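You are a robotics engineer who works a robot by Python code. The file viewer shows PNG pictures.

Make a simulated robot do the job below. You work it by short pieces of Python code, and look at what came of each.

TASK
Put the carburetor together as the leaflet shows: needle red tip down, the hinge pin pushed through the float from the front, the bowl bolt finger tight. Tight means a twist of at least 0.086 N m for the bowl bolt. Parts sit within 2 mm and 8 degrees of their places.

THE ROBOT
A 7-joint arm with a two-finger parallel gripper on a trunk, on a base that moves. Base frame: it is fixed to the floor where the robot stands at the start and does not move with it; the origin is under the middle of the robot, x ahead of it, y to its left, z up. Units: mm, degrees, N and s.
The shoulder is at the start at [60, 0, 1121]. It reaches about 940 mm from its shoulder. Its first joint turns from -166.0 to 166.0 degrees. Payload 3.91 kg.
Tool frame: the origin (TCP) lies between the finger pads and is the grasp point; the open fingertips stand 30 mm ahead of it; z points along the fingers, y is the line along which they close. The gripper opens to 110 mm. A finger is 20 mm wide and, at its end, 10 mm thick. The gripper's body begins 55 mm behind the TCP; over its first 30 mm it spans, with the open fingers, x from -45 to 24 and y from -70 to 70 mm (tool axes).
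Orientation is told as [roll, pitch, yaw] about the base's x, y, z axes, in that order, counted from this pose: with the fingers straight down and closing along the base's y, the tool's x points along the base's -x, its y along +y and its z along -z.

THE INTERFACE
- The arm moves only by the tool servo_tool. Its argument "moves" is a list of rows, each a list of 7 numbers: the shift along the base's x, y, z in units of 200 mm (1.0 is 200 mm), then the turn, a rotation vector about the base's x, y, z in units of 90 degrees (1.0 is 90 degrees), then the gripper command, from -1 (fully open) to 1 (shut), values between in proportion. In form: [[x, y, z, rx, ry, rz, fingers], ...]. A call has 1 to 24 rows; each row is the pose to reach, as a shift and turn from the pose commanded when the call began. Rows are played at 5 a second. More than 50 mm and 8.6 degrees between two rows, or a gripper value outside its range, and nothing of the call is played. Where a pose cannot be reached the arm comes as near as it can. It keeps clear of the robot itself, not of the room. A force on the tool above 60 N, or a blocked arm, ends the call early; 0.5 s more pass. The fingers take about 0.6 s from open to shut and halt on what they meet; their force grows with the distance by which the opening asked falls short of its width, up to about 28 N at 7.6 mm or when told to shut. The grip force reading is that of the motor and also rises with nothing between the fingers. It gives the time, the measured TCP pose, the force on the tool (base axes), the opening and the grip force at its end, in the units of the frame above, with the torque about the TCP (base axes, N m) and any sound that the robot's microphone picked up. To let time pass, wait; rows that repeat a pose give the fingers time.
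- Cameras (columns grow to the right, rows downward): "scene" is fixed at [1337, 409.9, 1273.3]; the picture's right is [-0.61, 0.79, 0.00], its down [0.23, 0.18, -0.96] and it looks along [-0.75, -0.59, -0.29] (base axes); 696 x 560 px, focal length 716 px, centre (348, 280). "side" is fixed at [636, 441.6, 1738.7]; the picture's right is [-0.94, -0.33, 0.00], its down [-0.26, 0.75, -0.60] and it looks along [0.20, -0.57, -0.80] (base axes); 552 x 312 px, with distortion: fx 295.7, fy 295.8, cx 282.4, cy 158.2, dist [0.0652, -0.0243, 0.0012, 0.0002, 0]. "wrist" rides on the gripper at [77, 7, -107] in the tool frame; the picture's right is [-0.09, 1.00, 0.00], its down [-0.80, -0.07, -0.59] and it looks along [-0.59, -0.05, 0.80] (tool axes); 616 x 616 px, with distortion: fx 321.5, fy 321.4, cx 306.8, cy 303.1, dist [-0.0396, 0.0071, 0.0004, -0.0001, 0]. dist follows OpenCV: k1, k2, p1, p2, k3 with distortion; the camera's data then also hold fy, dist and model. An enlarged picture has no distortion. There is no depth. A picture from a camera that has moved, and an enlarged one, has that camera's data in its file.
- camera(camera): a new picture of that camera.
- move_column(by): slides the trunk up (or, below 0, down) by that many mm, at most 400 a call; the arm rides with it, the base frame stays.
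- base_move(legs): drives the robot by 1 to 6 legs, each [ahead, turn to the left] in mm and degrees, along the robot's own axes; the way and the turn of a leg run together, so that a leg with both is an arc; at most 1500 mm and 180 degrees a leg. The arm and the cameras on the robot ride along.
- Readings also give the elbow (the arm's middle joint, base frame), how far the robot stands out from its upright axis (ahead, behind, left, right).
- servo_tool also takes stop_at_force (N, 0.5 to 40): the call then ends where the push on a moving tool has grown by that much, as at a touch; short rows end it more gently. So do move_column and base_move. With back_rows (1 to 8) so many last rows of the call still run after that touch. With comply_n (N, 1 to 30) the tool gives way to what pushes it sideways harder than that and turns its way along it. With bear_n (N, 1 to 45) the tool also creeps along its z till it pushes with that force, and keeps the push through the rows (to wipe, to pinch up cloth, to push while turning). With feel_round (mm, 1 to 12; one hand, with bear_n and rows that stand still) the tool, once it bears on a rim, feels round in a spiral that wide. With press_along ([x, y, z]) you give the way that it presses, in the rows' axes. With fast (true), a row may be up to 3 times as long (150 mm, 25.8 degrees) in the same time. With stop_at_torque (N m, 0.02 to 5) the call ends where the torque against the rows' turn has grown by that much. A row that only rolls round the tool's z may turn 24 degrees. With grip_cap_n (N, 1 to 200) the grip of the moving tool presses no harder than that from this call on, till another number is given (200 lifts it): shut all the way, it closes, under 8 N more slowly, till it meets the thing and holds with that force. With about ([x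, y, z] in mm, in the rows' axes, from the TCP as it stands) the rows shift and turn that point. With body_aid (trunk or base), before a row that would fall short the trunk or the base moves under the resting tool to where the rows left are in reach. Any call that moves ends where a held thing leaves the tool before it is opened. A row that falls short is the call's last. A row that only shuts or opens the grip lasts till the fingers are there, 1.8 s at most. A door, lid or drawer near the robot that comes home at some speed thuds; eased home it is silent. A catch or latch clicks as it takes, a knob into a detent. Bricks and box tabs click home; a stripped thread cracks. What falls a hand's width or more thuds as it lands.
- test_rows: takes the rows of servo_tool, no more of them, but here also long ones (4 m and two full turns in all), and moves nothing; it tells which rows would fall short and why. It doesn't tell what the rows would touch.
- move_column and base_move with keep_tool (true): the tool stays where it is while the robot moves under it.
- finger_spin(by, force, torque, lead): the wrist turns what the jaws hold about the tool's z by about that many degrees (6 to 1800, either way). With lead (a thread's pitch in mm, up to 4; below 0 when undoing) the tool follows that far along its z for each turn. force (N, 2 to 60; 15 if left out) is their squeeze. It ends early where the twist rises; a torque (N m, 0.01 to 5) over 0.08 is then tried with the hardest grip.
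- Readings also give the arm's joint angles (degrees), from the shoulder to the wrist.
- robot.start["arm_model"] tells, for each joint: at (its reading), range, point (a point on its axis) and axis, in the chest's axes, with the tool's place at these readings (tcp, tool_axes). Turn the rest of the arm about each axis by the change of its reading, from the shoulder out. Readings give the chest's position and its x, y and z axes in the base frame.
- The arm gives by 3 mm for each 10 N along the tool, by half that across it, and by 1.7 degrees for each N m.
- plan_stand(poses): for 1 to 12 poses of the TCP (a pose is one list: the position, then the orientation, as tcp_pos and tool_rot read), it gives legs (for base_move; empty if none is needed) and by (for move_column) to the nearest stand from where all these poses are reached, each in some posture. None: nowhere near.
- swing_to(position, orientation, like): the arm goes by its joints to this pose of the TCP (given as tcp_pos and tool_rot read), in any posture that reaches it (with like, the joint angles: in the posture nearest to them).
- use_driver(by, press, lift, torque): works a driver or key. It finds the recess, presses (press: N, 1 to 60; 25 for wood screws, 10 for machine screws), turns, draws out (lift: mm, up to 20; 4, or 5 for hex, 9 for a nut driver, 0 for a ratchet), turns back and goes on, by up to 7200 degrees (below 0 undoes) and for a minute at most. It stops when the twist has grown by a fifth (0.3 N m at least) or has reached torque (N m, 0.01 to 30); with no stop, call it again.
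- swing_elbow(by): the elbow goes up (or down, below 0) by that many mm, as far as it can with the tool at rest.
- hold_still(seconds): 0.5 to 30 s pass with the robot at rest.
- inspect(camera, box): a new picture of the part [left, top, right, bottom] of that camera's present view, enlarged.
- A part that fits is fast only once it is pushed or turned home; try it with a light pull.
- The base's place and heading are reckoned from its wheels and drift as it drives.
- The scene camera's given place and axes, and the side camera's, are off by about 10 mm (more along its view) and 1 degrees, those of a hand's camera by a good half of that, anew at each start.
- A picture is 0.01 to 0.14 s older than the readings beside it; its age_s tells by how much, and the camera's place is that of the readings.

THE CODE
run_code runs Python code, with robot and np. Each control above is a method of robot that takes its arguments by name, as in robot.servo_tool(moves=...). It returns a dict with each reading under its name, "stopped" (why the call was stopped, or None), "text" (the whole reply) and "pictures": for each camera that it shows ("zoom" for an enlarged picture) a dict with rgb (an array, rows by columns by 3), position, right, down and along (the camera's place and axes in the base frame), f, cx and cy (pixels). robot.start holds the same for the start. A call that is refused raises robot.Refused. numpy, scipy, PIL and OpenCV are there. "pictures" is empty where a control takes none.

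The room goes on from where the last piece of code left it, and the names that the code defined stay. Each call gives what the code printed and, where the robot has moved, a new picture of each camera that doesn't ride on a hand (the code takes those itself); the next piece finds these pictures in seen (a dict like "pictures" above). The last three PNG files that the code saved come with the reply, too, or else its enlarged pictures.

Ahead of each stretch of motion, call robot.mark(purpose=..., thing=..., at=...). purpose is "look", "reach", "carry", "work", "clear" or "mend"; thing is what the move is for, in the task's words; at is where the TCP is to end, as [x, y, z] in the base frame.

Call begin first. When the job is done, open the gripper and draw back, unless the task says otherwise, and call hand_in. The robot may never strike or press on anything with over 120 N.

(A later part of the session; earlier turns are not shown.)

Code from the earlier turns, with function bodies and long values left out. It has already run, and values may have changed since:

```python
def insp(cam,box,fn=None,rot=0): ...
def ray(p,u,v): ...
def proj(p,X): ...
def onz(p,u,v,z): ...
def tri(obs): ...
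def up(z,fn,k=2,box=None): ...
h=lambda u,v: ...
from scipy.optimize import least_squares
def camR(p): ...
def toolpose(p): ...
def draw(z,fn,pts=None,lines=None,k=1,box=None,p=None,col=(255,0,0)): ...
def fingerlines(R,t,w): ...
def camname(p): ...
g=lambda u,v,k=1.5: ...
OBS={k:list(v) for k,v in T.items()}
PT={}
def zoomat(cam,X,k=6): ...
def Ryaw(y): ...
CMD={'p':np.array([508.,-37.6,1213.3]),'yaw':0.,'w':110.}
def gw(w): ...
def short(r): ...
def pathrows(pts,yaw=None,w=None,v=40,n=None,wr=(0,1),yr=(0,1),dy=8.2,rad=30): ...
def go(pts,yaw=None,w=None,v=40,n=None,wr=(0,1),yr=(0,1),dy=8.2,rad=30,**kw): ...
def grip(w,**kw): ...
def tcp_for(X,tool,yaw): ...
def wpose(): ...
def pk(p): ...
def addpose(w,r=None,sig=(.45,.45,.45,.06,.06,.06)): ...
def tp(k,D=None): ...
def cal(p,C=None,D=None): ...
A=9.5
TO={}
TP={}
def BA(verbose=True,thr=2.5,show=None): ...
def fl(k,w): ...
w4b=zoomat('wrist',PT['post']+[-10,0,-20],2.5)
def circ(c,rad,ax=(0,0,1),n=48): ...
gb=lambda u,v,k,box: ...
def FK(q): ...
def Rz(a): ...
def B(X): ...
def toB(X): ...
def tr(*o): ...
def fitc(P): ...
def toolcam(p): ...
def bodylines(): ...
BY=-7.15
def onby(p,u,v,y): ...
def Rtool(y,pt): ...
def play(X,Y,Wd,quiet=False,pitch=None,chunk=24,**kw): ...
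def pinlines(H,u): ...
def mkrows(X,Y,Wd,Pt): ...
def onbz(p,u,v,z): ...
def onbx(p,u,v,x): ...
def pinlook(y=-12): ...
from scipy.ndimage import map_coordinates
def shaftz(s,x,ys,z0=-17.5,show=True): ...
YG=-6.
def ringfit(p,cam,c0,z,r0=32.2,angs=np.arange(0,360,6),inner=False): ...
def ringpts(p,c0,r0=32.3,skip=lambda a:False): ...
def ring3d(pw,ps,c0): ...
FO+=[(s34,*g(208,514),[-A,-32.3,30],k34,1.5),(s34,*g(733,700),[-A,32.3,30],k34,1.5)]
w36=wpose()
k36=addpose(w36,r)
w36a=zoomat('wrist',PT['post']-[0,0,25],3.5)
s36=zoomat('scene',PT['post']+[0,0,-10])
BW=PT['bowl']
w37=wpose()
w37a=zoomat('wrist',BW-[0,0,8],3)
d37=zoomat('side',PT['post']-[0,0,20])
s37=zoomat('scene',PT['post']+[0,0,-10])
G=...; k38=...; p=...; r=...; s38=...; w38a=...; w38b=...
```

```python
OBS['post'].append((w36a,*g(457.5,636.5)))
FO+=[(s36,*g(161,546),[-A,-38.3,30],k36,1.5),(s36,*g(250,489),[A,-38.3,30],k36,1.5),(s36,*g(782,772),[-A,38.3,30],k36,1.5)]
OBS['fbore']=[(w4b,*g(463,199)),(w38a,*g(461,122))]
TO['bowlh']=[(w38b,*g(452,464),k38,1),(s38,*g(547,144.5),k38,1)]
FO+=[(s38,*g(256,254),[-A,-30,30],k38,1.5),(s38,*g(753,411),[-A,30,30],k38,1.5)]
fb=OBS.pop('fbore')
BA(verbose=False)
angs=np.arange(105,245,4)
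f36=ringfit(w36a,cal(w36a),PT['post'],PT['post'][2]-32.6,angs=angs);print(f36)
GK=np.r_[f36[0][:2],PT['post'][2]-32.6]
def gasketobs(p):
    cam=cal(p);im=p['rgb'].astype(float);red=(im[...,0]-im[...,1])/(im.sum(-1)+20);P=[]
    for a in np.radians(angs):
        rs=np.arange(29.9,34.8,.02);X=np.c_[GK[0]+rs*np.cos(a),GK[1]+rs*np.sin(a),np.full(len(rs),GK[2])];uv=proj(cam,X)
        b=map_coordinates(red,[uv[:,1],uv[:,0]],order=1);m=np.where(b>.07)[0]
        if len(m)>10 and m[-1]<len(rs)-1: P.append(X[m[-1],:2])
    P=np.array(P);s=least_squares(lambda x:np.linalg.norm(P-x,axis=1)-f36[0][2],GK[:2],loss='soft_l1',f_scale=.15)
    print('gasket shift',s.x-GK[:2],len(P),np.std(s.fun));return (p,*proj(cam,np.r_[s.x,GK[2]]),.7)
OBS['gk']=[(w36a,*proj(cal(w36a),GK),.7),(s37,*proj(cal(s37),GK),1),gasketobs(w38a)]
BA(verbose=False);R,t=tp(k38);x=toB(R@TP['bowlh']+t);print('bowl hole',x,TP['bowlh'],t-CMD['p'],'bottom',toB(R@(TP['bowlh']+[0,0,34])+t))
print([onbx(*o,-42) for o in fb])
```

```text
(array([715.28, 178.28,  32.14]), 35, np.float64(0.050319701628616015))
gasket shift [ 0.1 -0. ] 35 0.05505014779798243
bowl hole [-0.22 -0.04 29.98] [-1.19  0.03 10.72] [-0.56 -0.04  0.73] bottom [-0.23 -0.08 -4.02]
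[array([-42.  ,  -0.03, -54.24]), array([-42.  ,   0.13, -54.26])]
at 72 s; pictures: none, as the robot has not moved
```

```python
p=CMD['p'];xb=np.array([-.22,-.06,-4.0]);T_=[[0.1,-.2,-7],[.4,-.4,-11.5],[.4,-.4,-16],[.2,-.2,-20.5],[-.1,0,-25],[-.2,0,-28],[-.2,0,-30],[-.2,0,-31.7]]
r=play([p+Rz(BY)@(np.array(q)-xb) for q in T_],[YG]*8,[0]*8,stop_at_force=4)
w39=wpose();k39=addpose(w39,r)
w39a=zoomat('wrist',PT['post']+[-10,0,-12],3);draw(w39a,'a.png',k=1.5)
w39b=zoomat('wrist',PT['post']+[0,0,2],6);draw(w39b,'c.png',k=3,box=[200,200,416,416])
s39=zoomat('scene',PT['post']+[0,0,-3]);draw(s39,'b.png',k=1.5)
```

```text
{'clock': 73.9, 'stopped': None, 'tcp_pos': [713.7, 179.8, 981.2], 'tool_rot': [-0.1, 0.1, -6.1], 'contact_force': [-0.9, 0.3, 0.5], 'torque': [0.02, 0.02, 0.04], 'grip_width': 59.0, 'finger_force': 17.0, 'joint angles': [-8.1, 44.0, 14.9, 85.4, -13.1, 52.5, 33.2]} cmd {'p': array([714.52, 178.39, 979.77]), 'yaw': -6.0, 'w': 0.0, 'pitch': 0.0}
["joints allow a turn about the tool's z of: [180.0, -240.0]"]
cam-derived [713.32 179.36 981.51] [-0.1   0.14 -6.11]
at 74 s; pictures: scene, side, a.png, c.png, b.png
```

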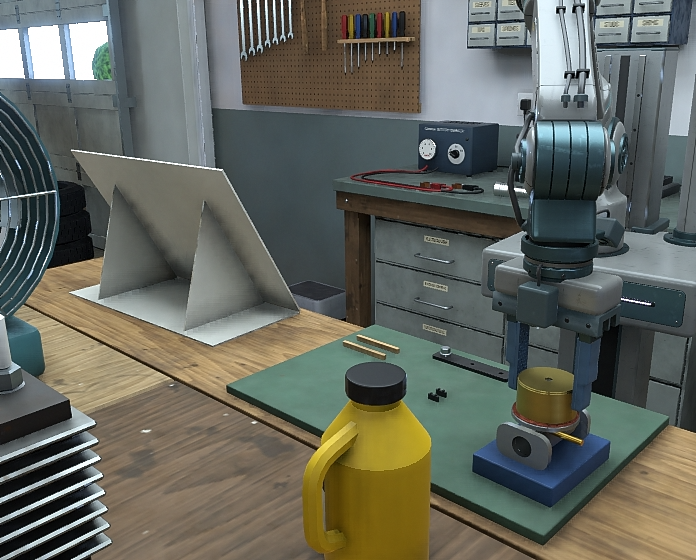

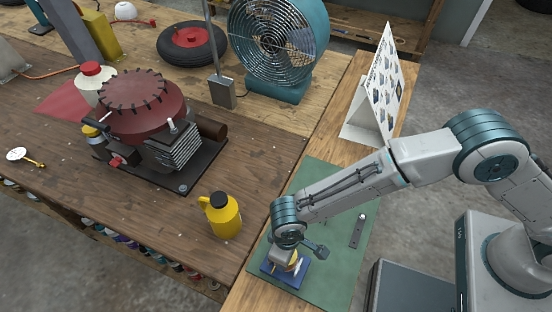

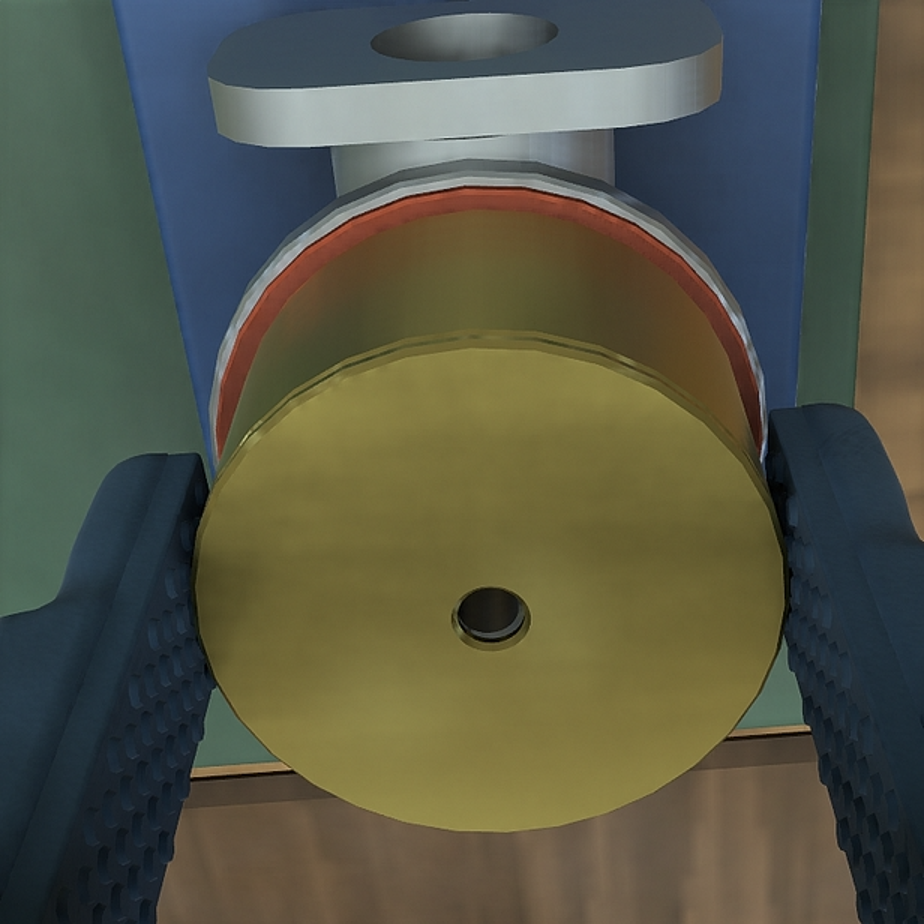

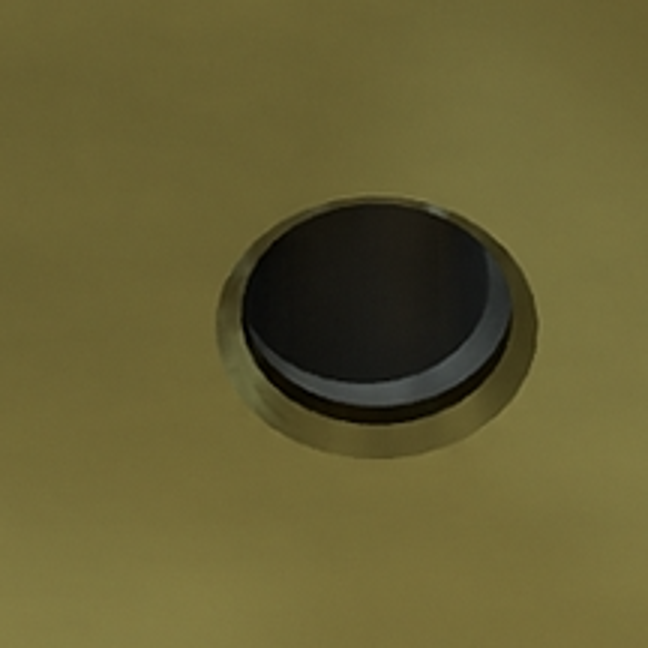

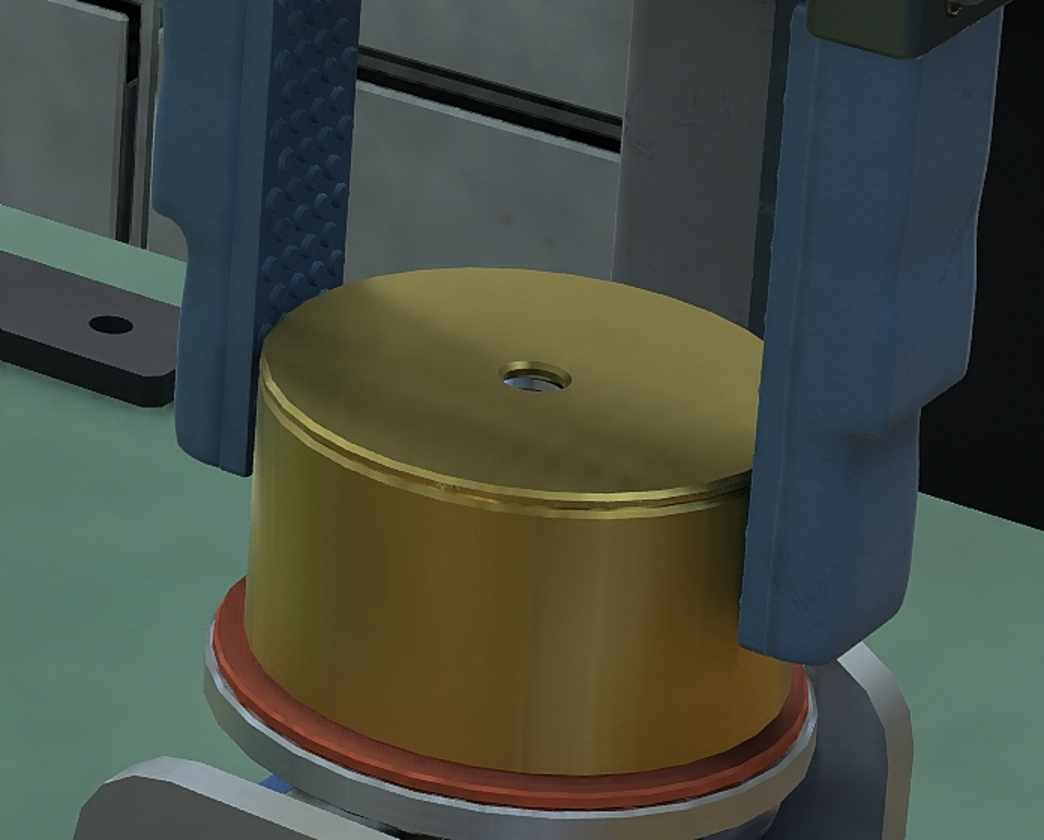

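```python
TO['bowlh']+=[(w39b,*gb(377,327,3,[200,200]),k39,1),(s39,*g(535.5,376),k39,1)]
OBS['gk'].append(gasketobs(w39a))
BA(verbose=False);R,t=tp(k39);x=toB(R@TP['bowlh']+t);print('bowl hole',x,t-CMD['p'])
draw(w39b,'c.png',lines=[circ(B([0,0,-.9]),3.1),circ(B([0,0,0]),3.9)],p=cal(w39b),k=3,box=[200,200,416,416])
```

```text
gasket shift [0.08 0.75] 35 0.07396816896427398
bowl hole [-0.42  0.48  2.4 ] [-0.75  0.48  0.99]
at 74 s; pictures: c.png
```

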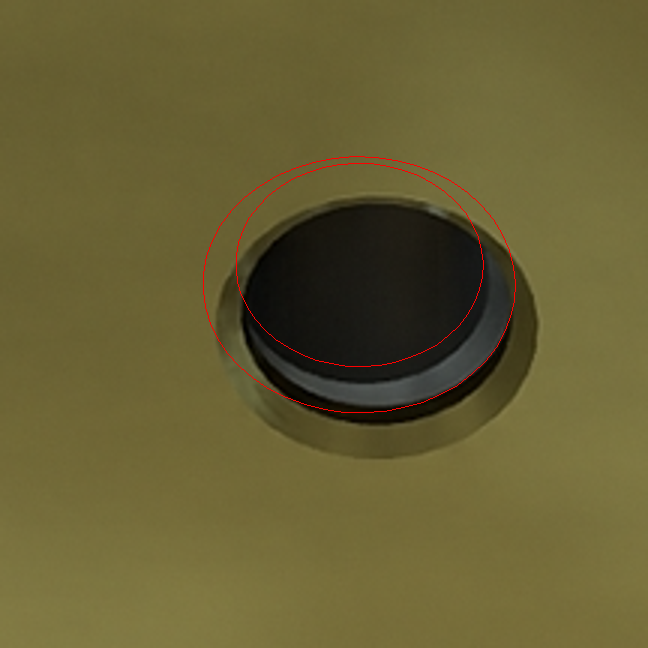

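```python
p=CMD['p']+Rz(BY)@[.5,-.5,0]
r=play([p,p-[0,0,.5],p-[0,0,.5]],[YG]*3,[0]*3)
robot.mark(purpose='clear',thing='bowl',at=(CMD['p']+[0,0,35]).tolist())
r=grip(70)
w40=wpose();k40=addpose(w40,r)
w40a=zoomat('wrist',PT['post']+[-10,0,-12],3)
w40b=zoomat('wrist',PT['post']+[0,0,2],6);draw(w40b,'c.png',k=3,box=[200,200,416,416])
s40=zoomat('scene',PT['post']+[0,0,-3]);draw(s40,'b.png',k=1.5)
sb=zoomat('scene',PT['bolt']);draw(sb,'a.png',k=7,box=[290,240,410,350])
```

```text
{'clock': 74.5, 'stopped': None, 'tcp_pos': [714.3, 178.2, 979.7], 'tool_rot': [-0.1, 0.1, -6.1], 'contact_force': [0.0, -0.1, 0.3], 'torque': [-0.02, -0.04, 0.02], 'grip_width': 59.0, 'finger_force': 16.2, 'joint angles': [-8.1, 44.0, 14.9, 85.3, -13.1, 52.5, 33.1]} cmd {'p': array([714.95, 177.84, 979.27]), 'yaw': -6.0, 'w': 0.0, 'pitch': 0.0}
["joints allow a turn about the tool's z of: [180.0, -240.0]"]
{'clock': 75.1, 'stopped': None, 'tcp_pos': [714.4, 178.2, 979.5], 'tool_rot': [-0.1, 0.1, -6.1], 'contact_force': [0.6, -0.6, -0.8], 'torque': [0.0, -0.01, 0.03], 'grip_width': 70.1, 'finger_force': 0.1, 'joint angles': [-8.1, 44.0, 14.9, 85.3, -13.1, 52.5, 33.1]} cmd {'p': array([714.95, 177.84, 979.27]), 'yaw': -6.0, 'w': 70.0, 'pitch': 0.0}
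['mean force: [0.03, 0.05, 0.0]', "joints allow a turn about the tool's z of: [180.0, -240.0]"]
cam-derived [714.21 179.38 980.54] [-0.04  0.03 -6.16]
at 75 s; pictures: scene, side, c.png, b.png, a.png
```

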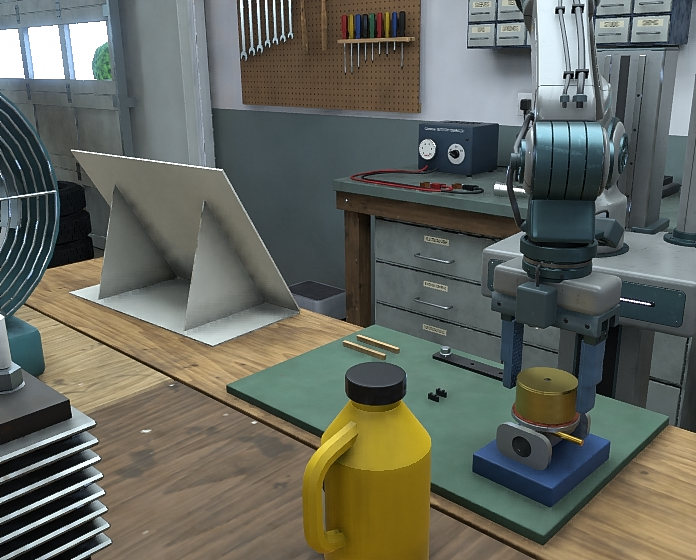

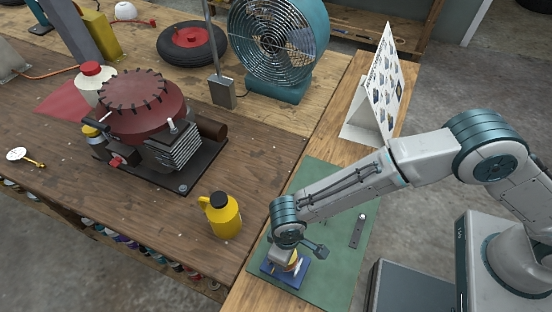

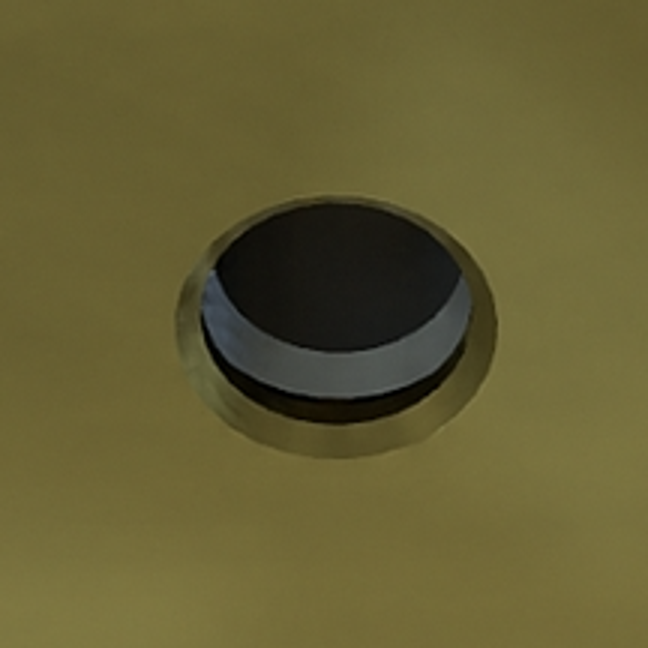

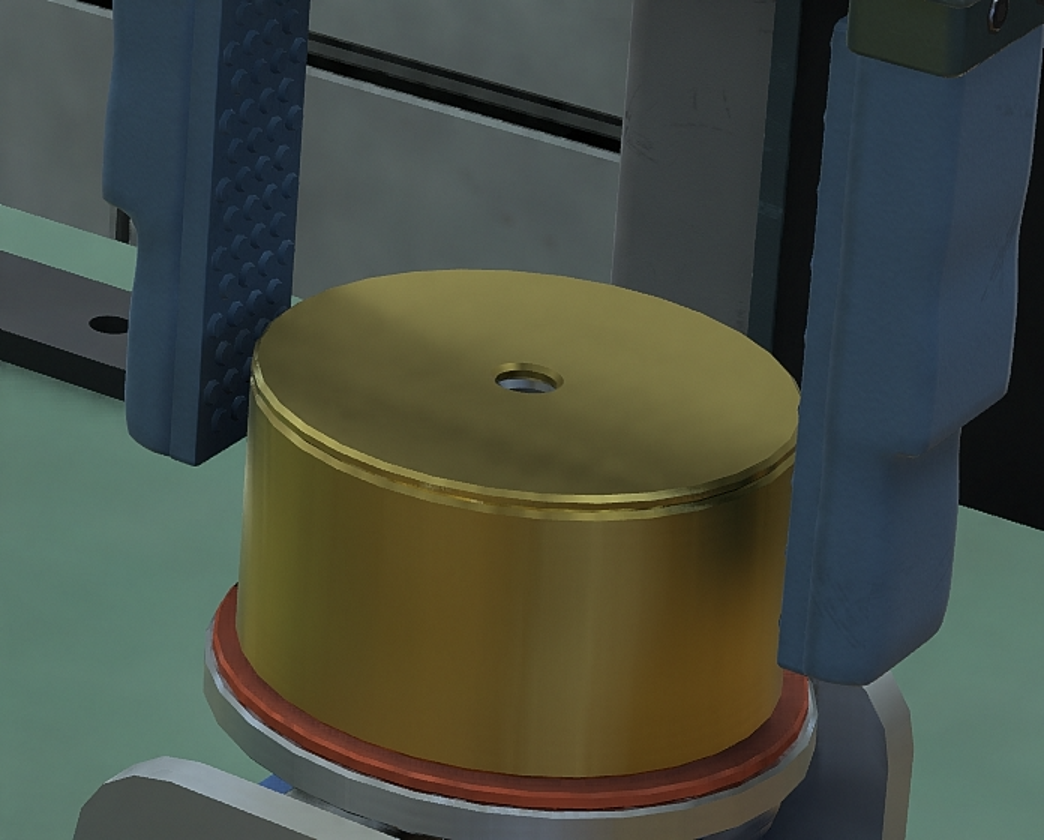

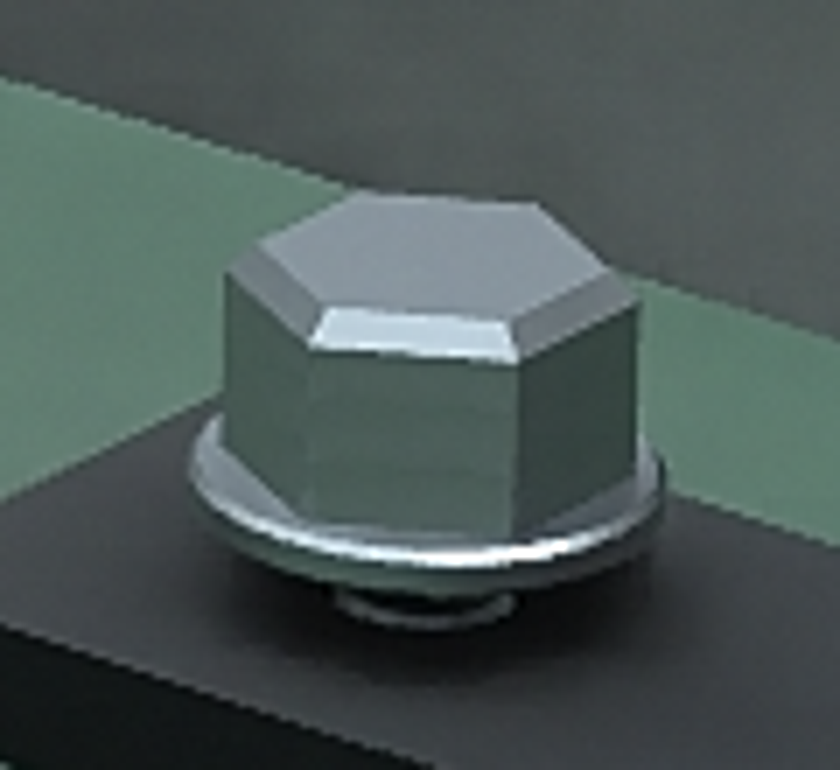

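```python
G=PT['bolt']+[0,0,24.7]
robot.mark(purpose='reach',thing='bowl bolt',at=G.tolist())
p=CMD['p']
r=go([p+[0,0,50],G+[8,8,85],G+[0.2,0,-.2]],w=22,v=42,wr=(.3,.75),rad=25,grip_cap_n=200)
w41=wpose();k41=addpose(w41,r)
w41a=zoomat('wrist',PT['bolt']);draw(w41a,'b.png',pts=[PT['bolt']],lines=fl(k41,r['grip_width']),p=cal(w41a),k=1.5)
s41=zoomat('scene',PT['bolt']+[0,0,10]);draw(s41,'c.png',k=3,box=[200,150,500,420])
```

```text
{'clock': 78.2, 'stopped': None, 'tcp_pos': [534.0, -40.8, 913.7], 'tool_rot': [-0.2, 0.0, -5.9], 'contact_force': [0.2, -0.3, 0.1], 'torque': [0.01, -0.01, -0.01], 'grip_width': 22.3, 'finger_force': 0.1, 'joint angles': [15.2, 30.1, 10.4, 129.8, -14.9, 21.2, 13.8]} cmd {'p': array([535.27, -41.02, 913.04]), 'yaw': -6.0, 'w': 22.0, 'pitch': 0.0}
["joints allow a turn about the tool's z of: [230.0, -230.0]"]
cam-derived [533.29 -40.79 914.98] [-0.1   0.   -6.04]
at 78 s; pictures: scene, side, b.png, c.png
```

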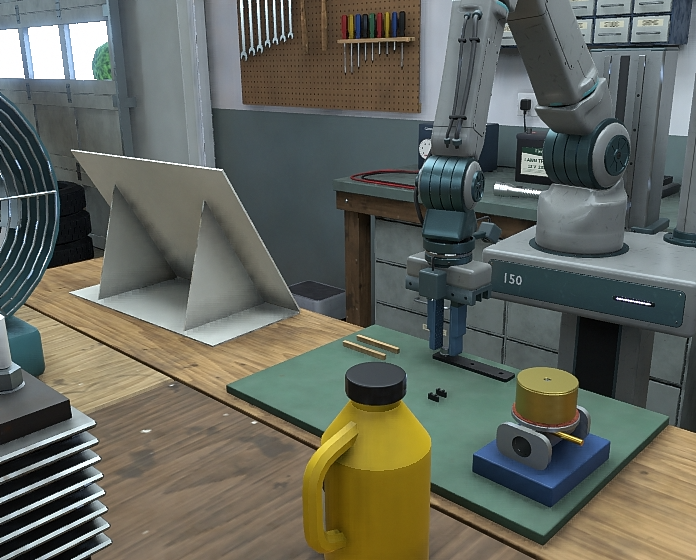

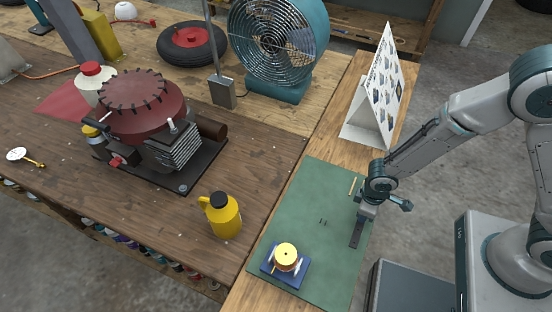

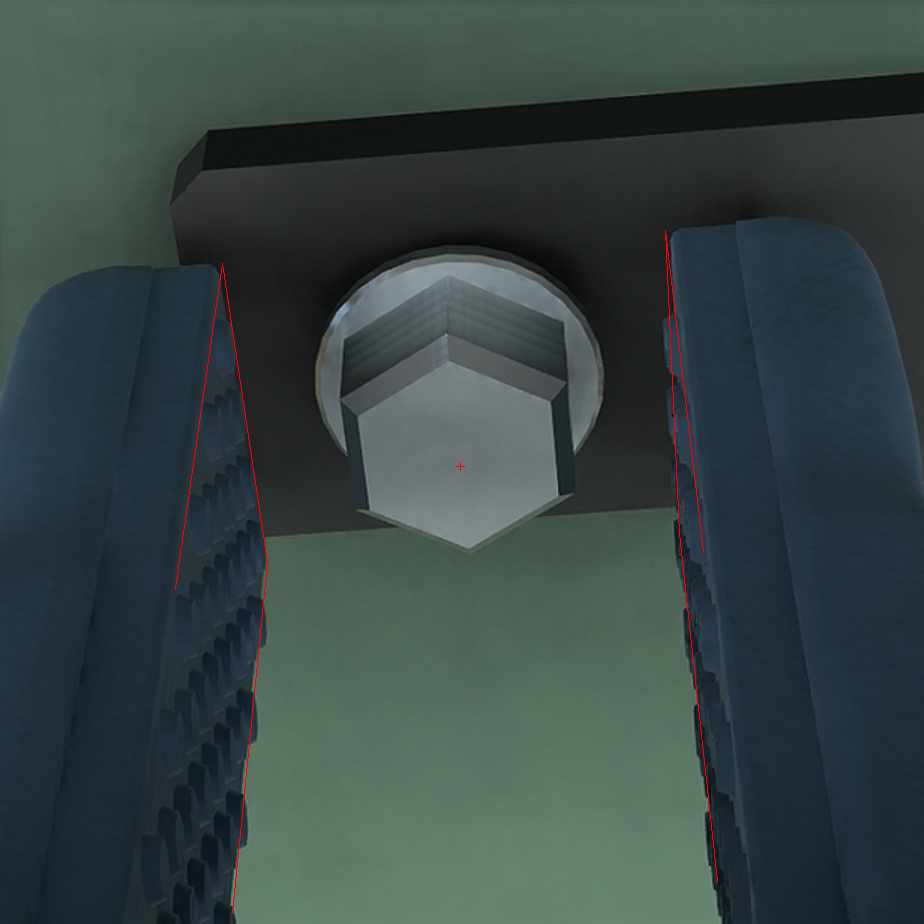

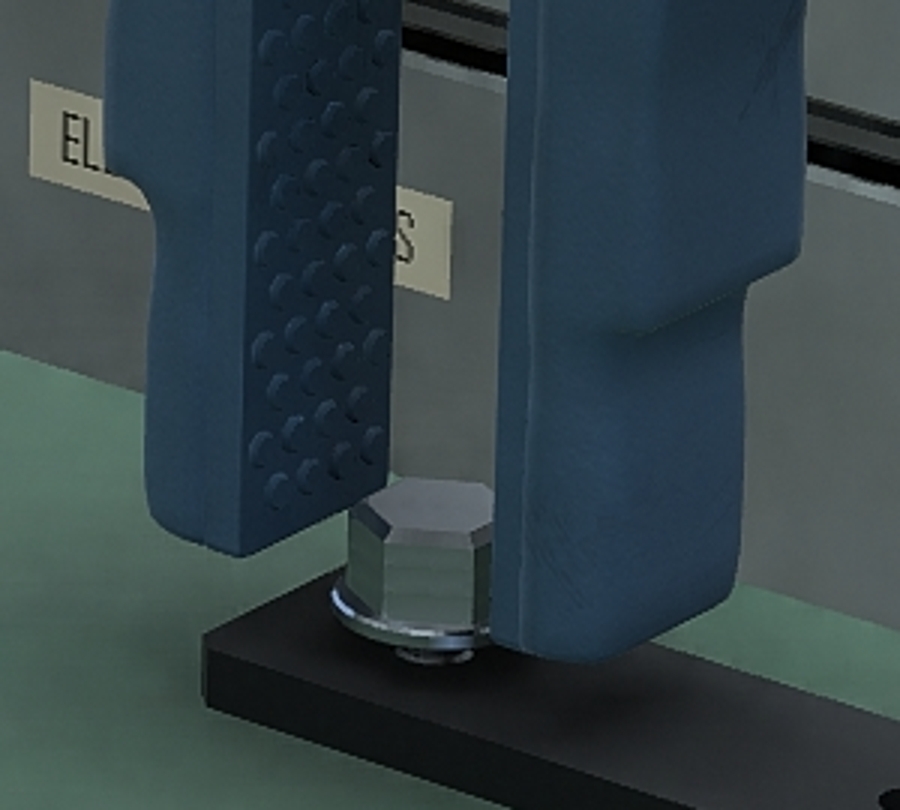

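```python
bx=[200,150]
OBS['bolt'].append((w41a,*g(459,456.5)))
FO+=[(s41,*gb(239,560,3,bx),[-A,-11.65,30],k41,1.5),(s41,*gb(490,641,3,bx),[-A,11.65,30],k41,1.5)]
OBS['hole']=[(w40b,*gb(336,326,3,[200,200])),(s40,*g(529,378))];OBS['gk'].append(gasketobs(w40a))
FO+=[(s40,*g(195,466),[-A,-35.5,30],k40,1.5),(s40,*g(777,663),[-A,35.5,30],k40,1.5)]
BA(verbose=False);R,t=tp(k41);e=R.T@(PT['bolt']-t);print('bolt in tool',e,'hole',toB(PT['hole']))
p=CMD['p']+R@(e-[0,0,24.8])
r=play([p,p,p,p],[YG]*4,[19,0,0,0])
if 9<r['grip_width']<13:
    G=tcp_for(PT['post']+[0,0,2.4],[0,0,41.4],YG)
    robot.mark(purpose='carry',thing='bowl bolt',at=(G-[0,0,3]).tolist())
    r=go([p+[0,0,70],G+[-35,-40,22],G+[0,0,16],G+[.3,0,2]],v=38,rad=35)
    w42=wpose();k42=addpose(w42,r)
    w42a=zoomat('wrist',PT['post']+[-10,0,-12],3)
    w42b=zoomat('wrist',PT['post']+[0,0,8],6);draw(w42b,'a.png',k=1.5)
    s42=zoomat('scene',PT['post']+[0,0,8]);draw(s42,'b.png',k=4,box=[230,170,470,390])
```

```text
gasket shift [-0.42  0.55] 35 0.053378130412349435
bolt in tool [-0.45 -0.   25.23] hole [ 0.22 -0.02  2.19]
{'clock': 79.3, 'stopped': None, 'tcp_pos': [534.0, -41.0, 913.5], 'tool_rot': [-0.2, 0.0, -5.9], 'contact_force': [-1.4, 0.4, 2.4], 'torque': [-0.02, 0.02, 0.0], 'grip_width': 10.8, 'finger_force': 28.4, 'joint angles': [15.2, 30.1, 10.3, 129.8, -15.0, 21.1, 13.9]} cmd {'p': array([535.72, -41.07, 912.61]), 'yaw': -6.0, 'w': 0.0, 'pitch': 0.0}
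['mean force: [0.01, -0.22, 2.49]', "joints allow a turn about the tool's z of: [230.0, -230.0]"]
{'clock': 82.4, 'stopped': None, 'tcp_pos': [716.0, 177.9, 1014.5], 'tool_rot': [-0.2, 0.0, -6.0], 'contact_force': [-0.3, 0.1, 1.1], 'torque': [0.0, 0.02, -0.01], 'grip_width': 10.8, 'finger_force': 28.0, 'joint angles': [-7.0, 41.5, 16.6, 84.0, -13.3, 56.4, 33.1]} cmd {'p': array([ 715.61,  178.26, 1013.33]), 'yaw': -6.0, 'w': 0.0, 'pitch': 0.0}
["joints allow a turn about the tool's z of: [180.0, -230.0]"]
cam-derived [ 714.2   178.31 1013.31] [-0.14 -0.01 -6.06]
at 82 s; pictures: scene, side, a.png, b.png
```

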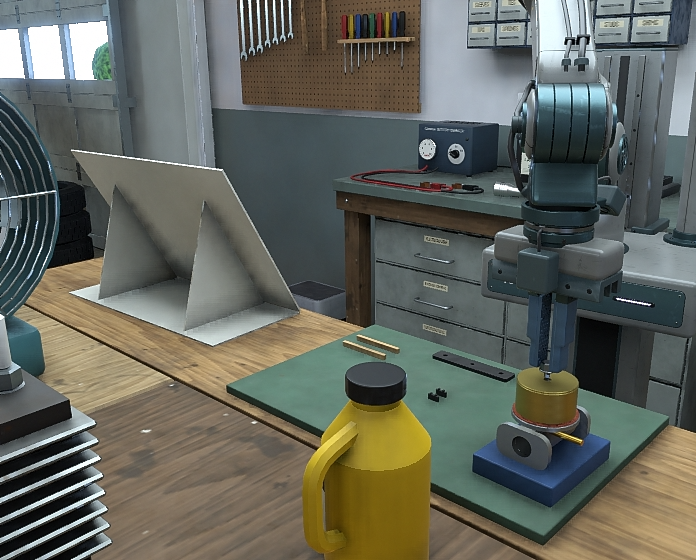

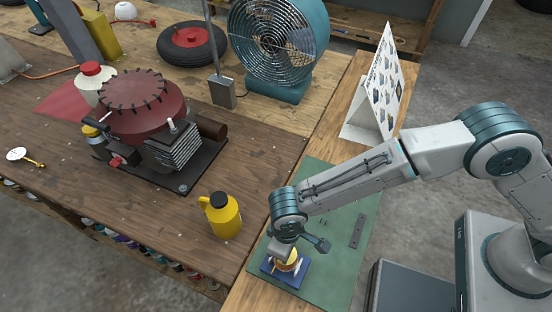

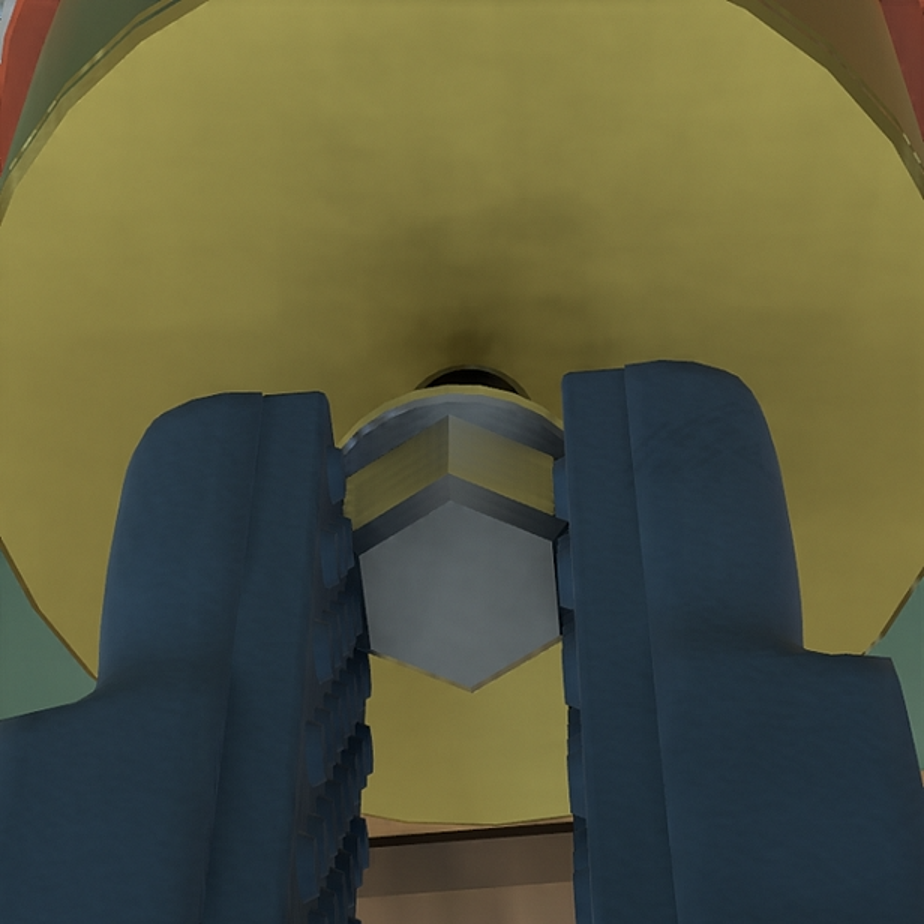

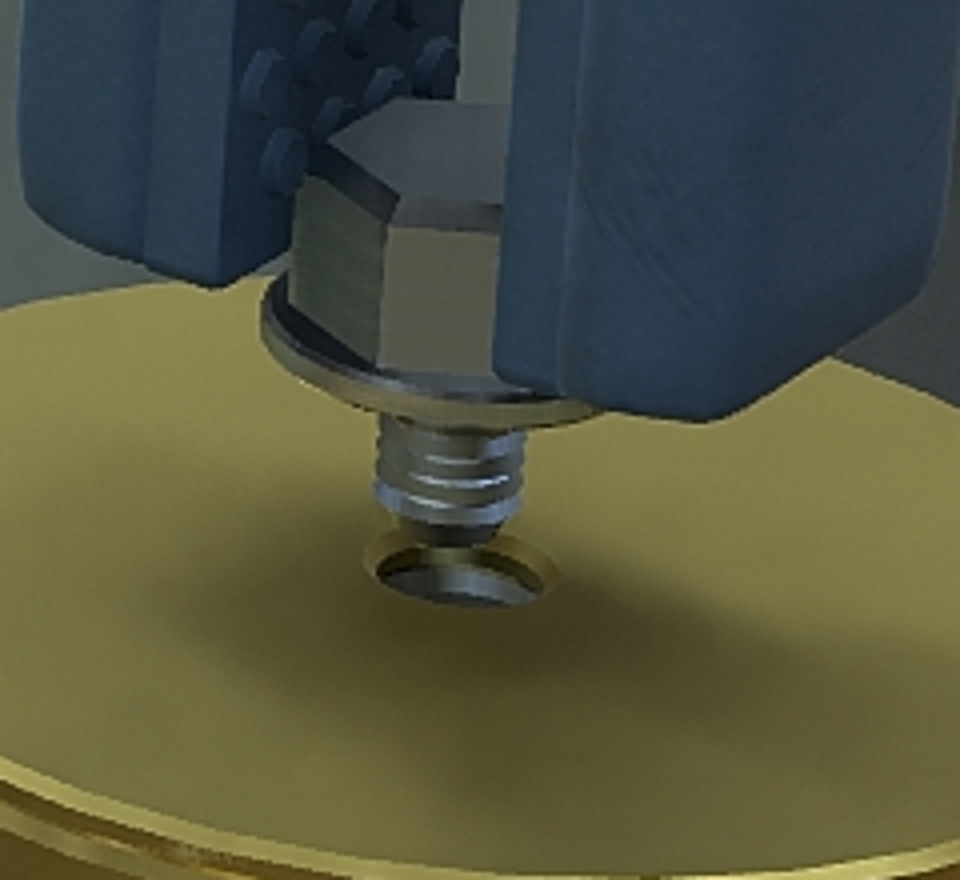

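```python
bx=[230,170]
OBS['gk'].append(gasketobs(w42a))
TO['btop']=[(w42b,*g(461,597),k42,1),(s42,*gb(471,152,4,bx),k42,1)]
FO+=[(s42,*gb(219,291,4,bx),[-A,-5.9,30],k42,1.5),(s42,*gb(490,379,4,bx),[-A,5.9,30],k42,1.5)]
BA(verbose=False);R,t=tp(k42);x=toB(R@TP['btop']+t);print('top',x,TP['btop'],t-CMD['p'])
tip=onbx(s42,*gb(448,528,4,bx),x[0]);print('tip',tip)
if np.abs(x[:2]).max()<1.5:
    p=CMD['p']-Rz(BY)@[x[0],(x[1]+tip[1])/2,0]
    zs=[.3,1.2,2.4,3.4,4.2,5,5.8,6.6]
    r=play([p-[0,0,z] for z in zs],[YG]*len(zs),[0]*len(zs),stop_at_force=3)
    w43=wpose();k43=addpose(w43,r)
    w43a=zoomat('wrist',PT['post']+[-10,0,-12],3)
    w43b=zoomat('wrist',PT['post']+[0,0,8],6);draw(w43b,'a.png',k=1.5)
    s43=zoomat('scene',PT['post']+[0,0,8]);draw(s43,'b.png',k=4,box=[230,170,470,390])
```

```text
gasket shift [0.12 0.29] 35 0.06314693625471945
top [ 0.79 -0.68 20.79] [-0.63  0.03 24.89] [-0.25 -0.65 -0.08]
tip [ 0.79 -0.62  3.92]
{'clock': 84.6, 'stopped': "stopped in row 8: the force on the tool changed by as much as was asked; the commanded pose now lies on the row's line, as far along as the tool got", 'tcp_pos': [714.5, 178.6, 1007.7], 'tool_rot': [-0.2, 0.0, -6.0], 'contact_force': [0.4, 0.0, 0.6], 'torque': [-0.03, 0.02, 0.01], 'grip_width': 10.8, 'finger_force': 27.9, 'joint angles': [-7.2, 41.9, 16.4, 84.3, -13.4, 55.8, 33.3]} cmd {'p': array([ 714.5,  178.6, 1007.7]), 'yaw': np.float64(-6.0), 'w': 0.0, 'pitch': 0.0}
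["joints allow a turn about the tool's z of: [180.0, -230.0]", "stopped in row 8: the force on the tool changed by as much as was asked; the commanded pose now lies on the row's line, as far along as the tool got"]
cam-derived [ 713.86  177.96 1008.4 ] [-0.21 -0.07 -6.22]
at 85 s; pictures: scene, side, a.png, b.png
```

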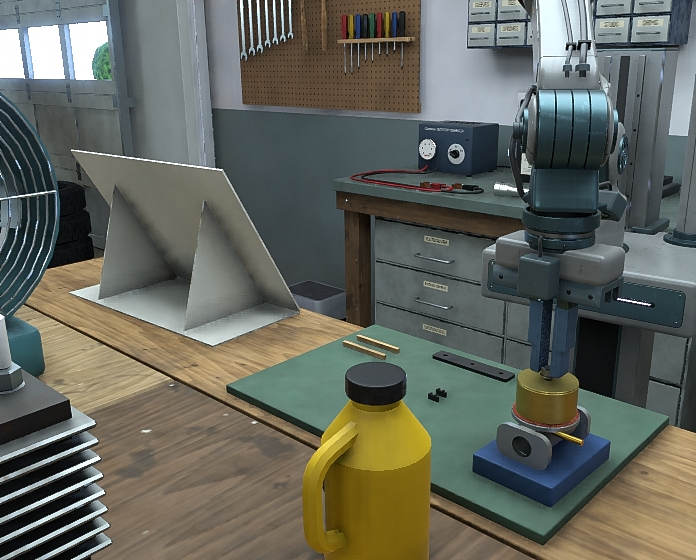

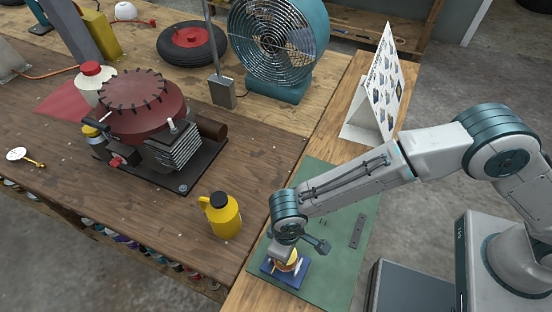

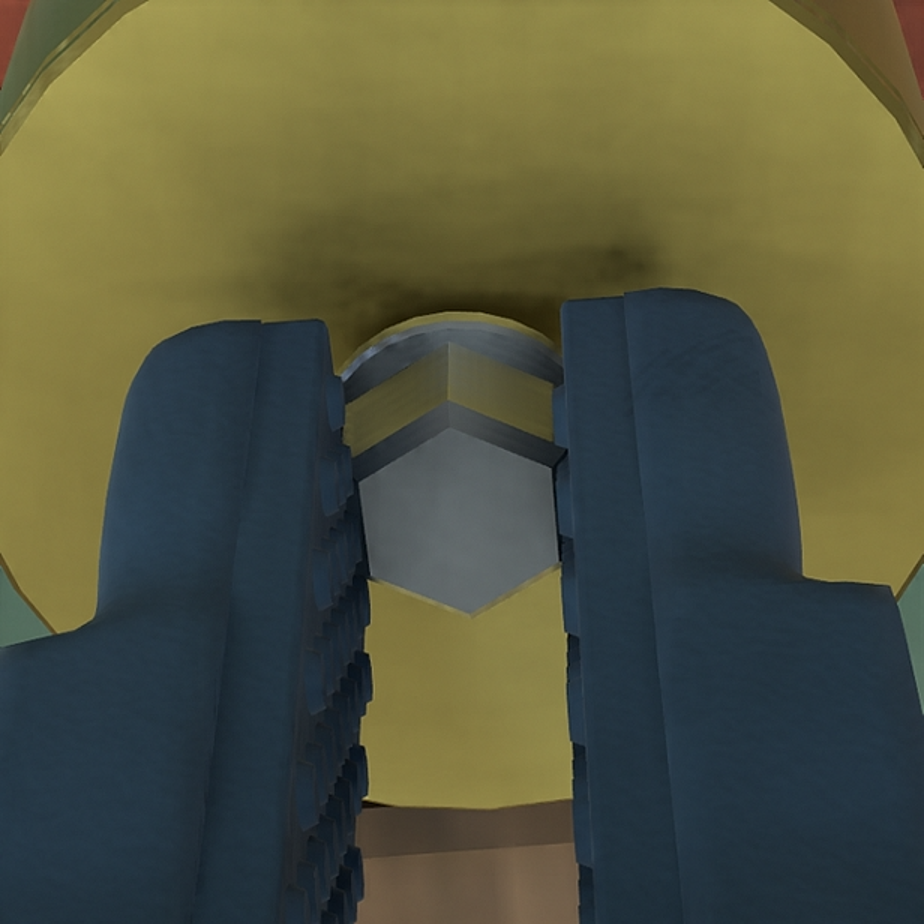

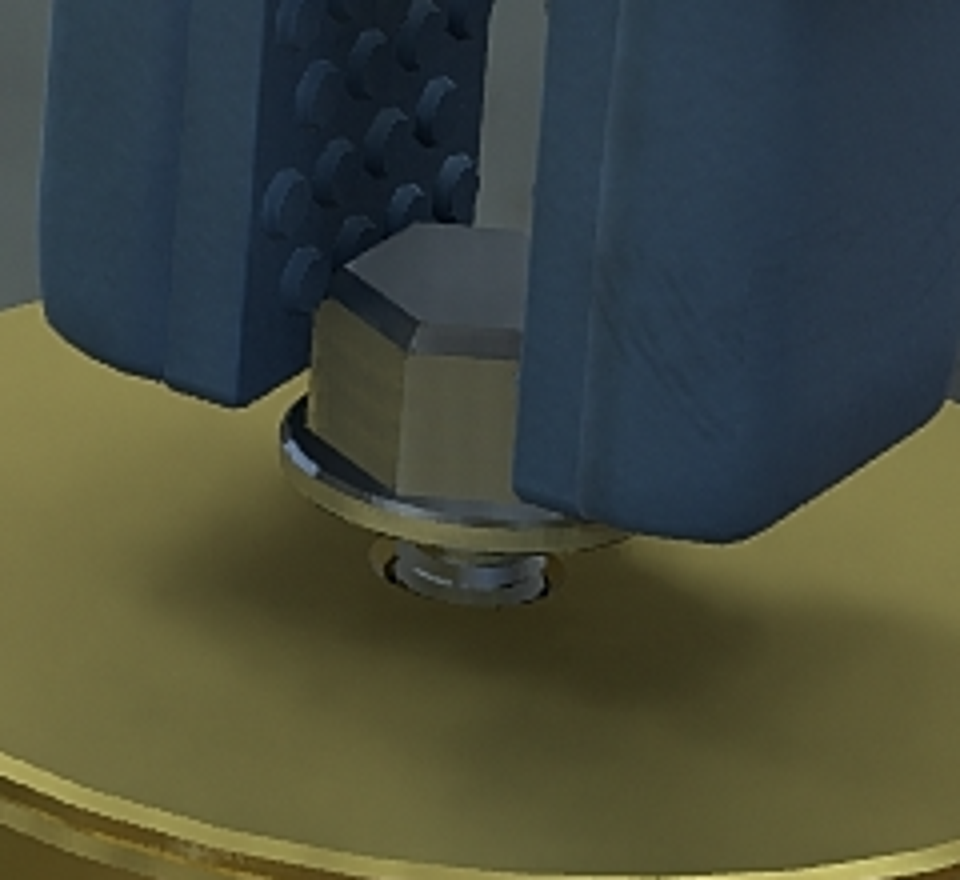

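```python
OBS['gk'].append(gasketobs(w43a))
FO+=[(s43,*gb(239,412,4,bx),[-A,-5.9,30],k43,1.5),(s43,*gb(511,499,4,bx),[-A,5.9,30],k43,1.5)]
BA(verbose=False);R,t=tp(k43);print('axis at tips',toB(R@[0,0,27]+t),t-CMD['p'])
X_,e=tri([(cal(w43b),*g(461,523)),(cal(s43),*gb(488,278,4,bx))]);print('bolt top',toB(X_),e,R.T@(X_-t))
print(toB(onz(cal(s43),*gb(468,566,4,bx),PT['hole'][2])))
```

```text
gasket shift [-0.4  -0.14] 35 0.056243362008246464
axis at tips [-0.62  0.01 13.24] [ 0.15 -0.14  0.14]
bolt top [ 0.04  0.03 15.14] [0.08595844267211002, 0.08595844267212965] [-0.67  0.01 25.1 ]
[0.13 0.06 2.19]
at 85 s; pictures: none, as the robot has not moved
```

```python
robot.mark(purpose='work',thing='bowl bolt',at=(CMD['p']+[.66,0,-4]).tolist())
ax=CMD['p']+Ryaw(YG)@[-.66,0,0]
an=np.r_[2,np.linspace(8,120,15)]
X=[ax-Ryaw(YG-a)@[-.66,0,0]-[0,0,.7+a/360] for a in an]
r=play(X,YG-an,[0]*len(an),stop_at_torque=0.1)
s44=zoomat('scene',PT['post']+[0,0,8]);draw(s44,'b.png',k=4,box=[230,170,470,390])
w44=wpose();w44b=zoomat('wrist',PT['post']+[0,0,8],6);draw(w44b,'a.png',k=1.5)
```

```text
{'clock': 88.1, 'stopped': None, 'tcp_pos': [714.7, 178.6, 1007.5], 'tool_rot': [0.1, 0.1, -126.2], 'contact_force': [0.6, -0.2, 0.4], 'torque': [-0.01, -0.01, 0.01], 'grip_width': 10.8, 'finger_force': 28.4, 'joint angles': [-26.5, 41.6, -13.4, 84.2, 10.8, 55.3, 136.5]} cmd {'p': array([ 715.54,  179.06, 1006.67]), 'yaw': -126.0, 'w': 0.0, 'pitch': 0.0}
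["joints allow a turn about the tool's z of: [60.0, -350.0]"]
cam-derived [ 715.77  179.6  1008.59] [   0.02   -0.01 -126.29]
at 88 s; pictures: scene, side, b.png, a.png
```

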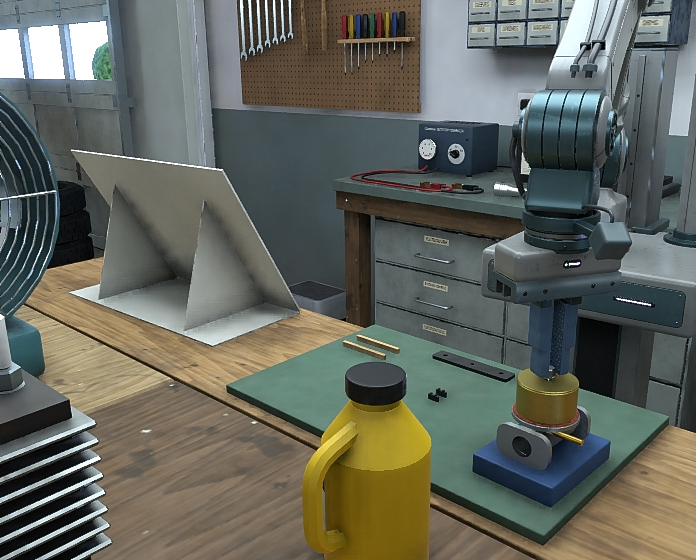

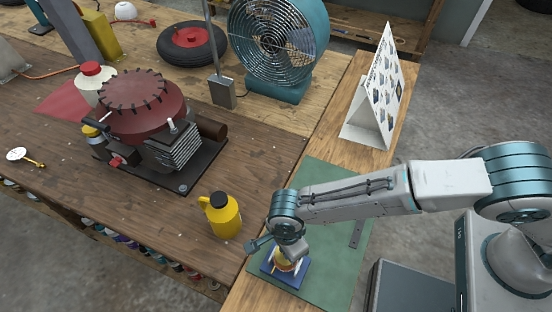

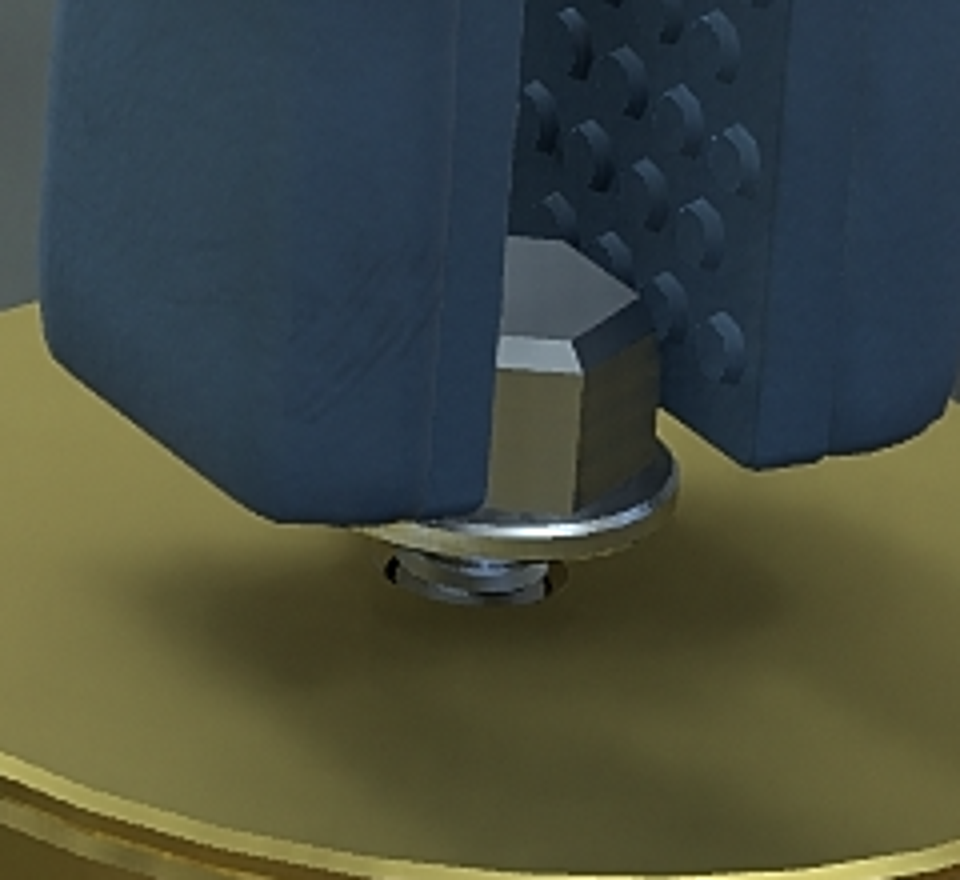

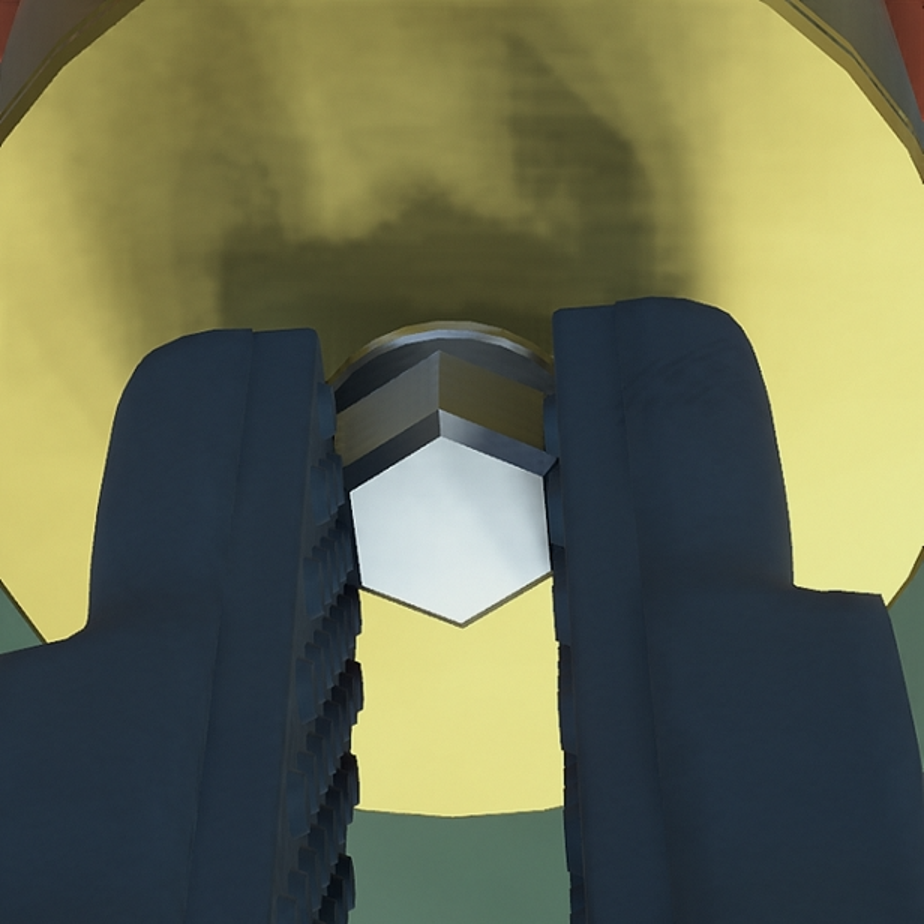

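```python
c=np.r_[ax[:2],CMD['p'][2]+.2];y0=CMD['yaw'];p=CMD['p']
an=[0,0,12,35,59,83,107,131,153,172,180]
r=play([p+(c-p)*min(1,a/90) for a in an],[y0+a for a in an],[20]*len(an),fast=True)
w45=wpose();w45b=zoomat('wrist',PT['post']+[0,0,8],6);draw(w45b,'a.png',pts=[[0,0,25]],p=toolcam(w45b),k=1.5)
s45=zoomat('scene',PT['post']+[0,0,8]);draw(s45,'b.png',k=4,box=[230,170,470,390])
```

```text
{'clock': 90.9, 'stopped': None, 'tcp_pos': [714.7, 179.0, 1007.6], 'tool_rot': [-0.1, 0.0, 54.3], 'contact_force': [-0.3, 0.7, 0.0], 'torque': [0.03, 0.02, -0.03], 'grip_width': 20.1, 'finger_force': 0.0, 'joint angles': [1.1, 44.3, 29.8, 84.4, -24.5, 57.5, -19.4]} cmd {'p': array([ 715.16,  178.53, 1006.87]), 'yaw': 54.0, 'w': 20.0, 'pitch': 0.0}
["joints allow a turn about the tool's z of: [240.0, -170.0]"]
cam-derived [ 715.36  179.71 1008.33] [-0.15 -0.17 54.21]
at 91 s; pictures: scene, side, a.png, b.png
```

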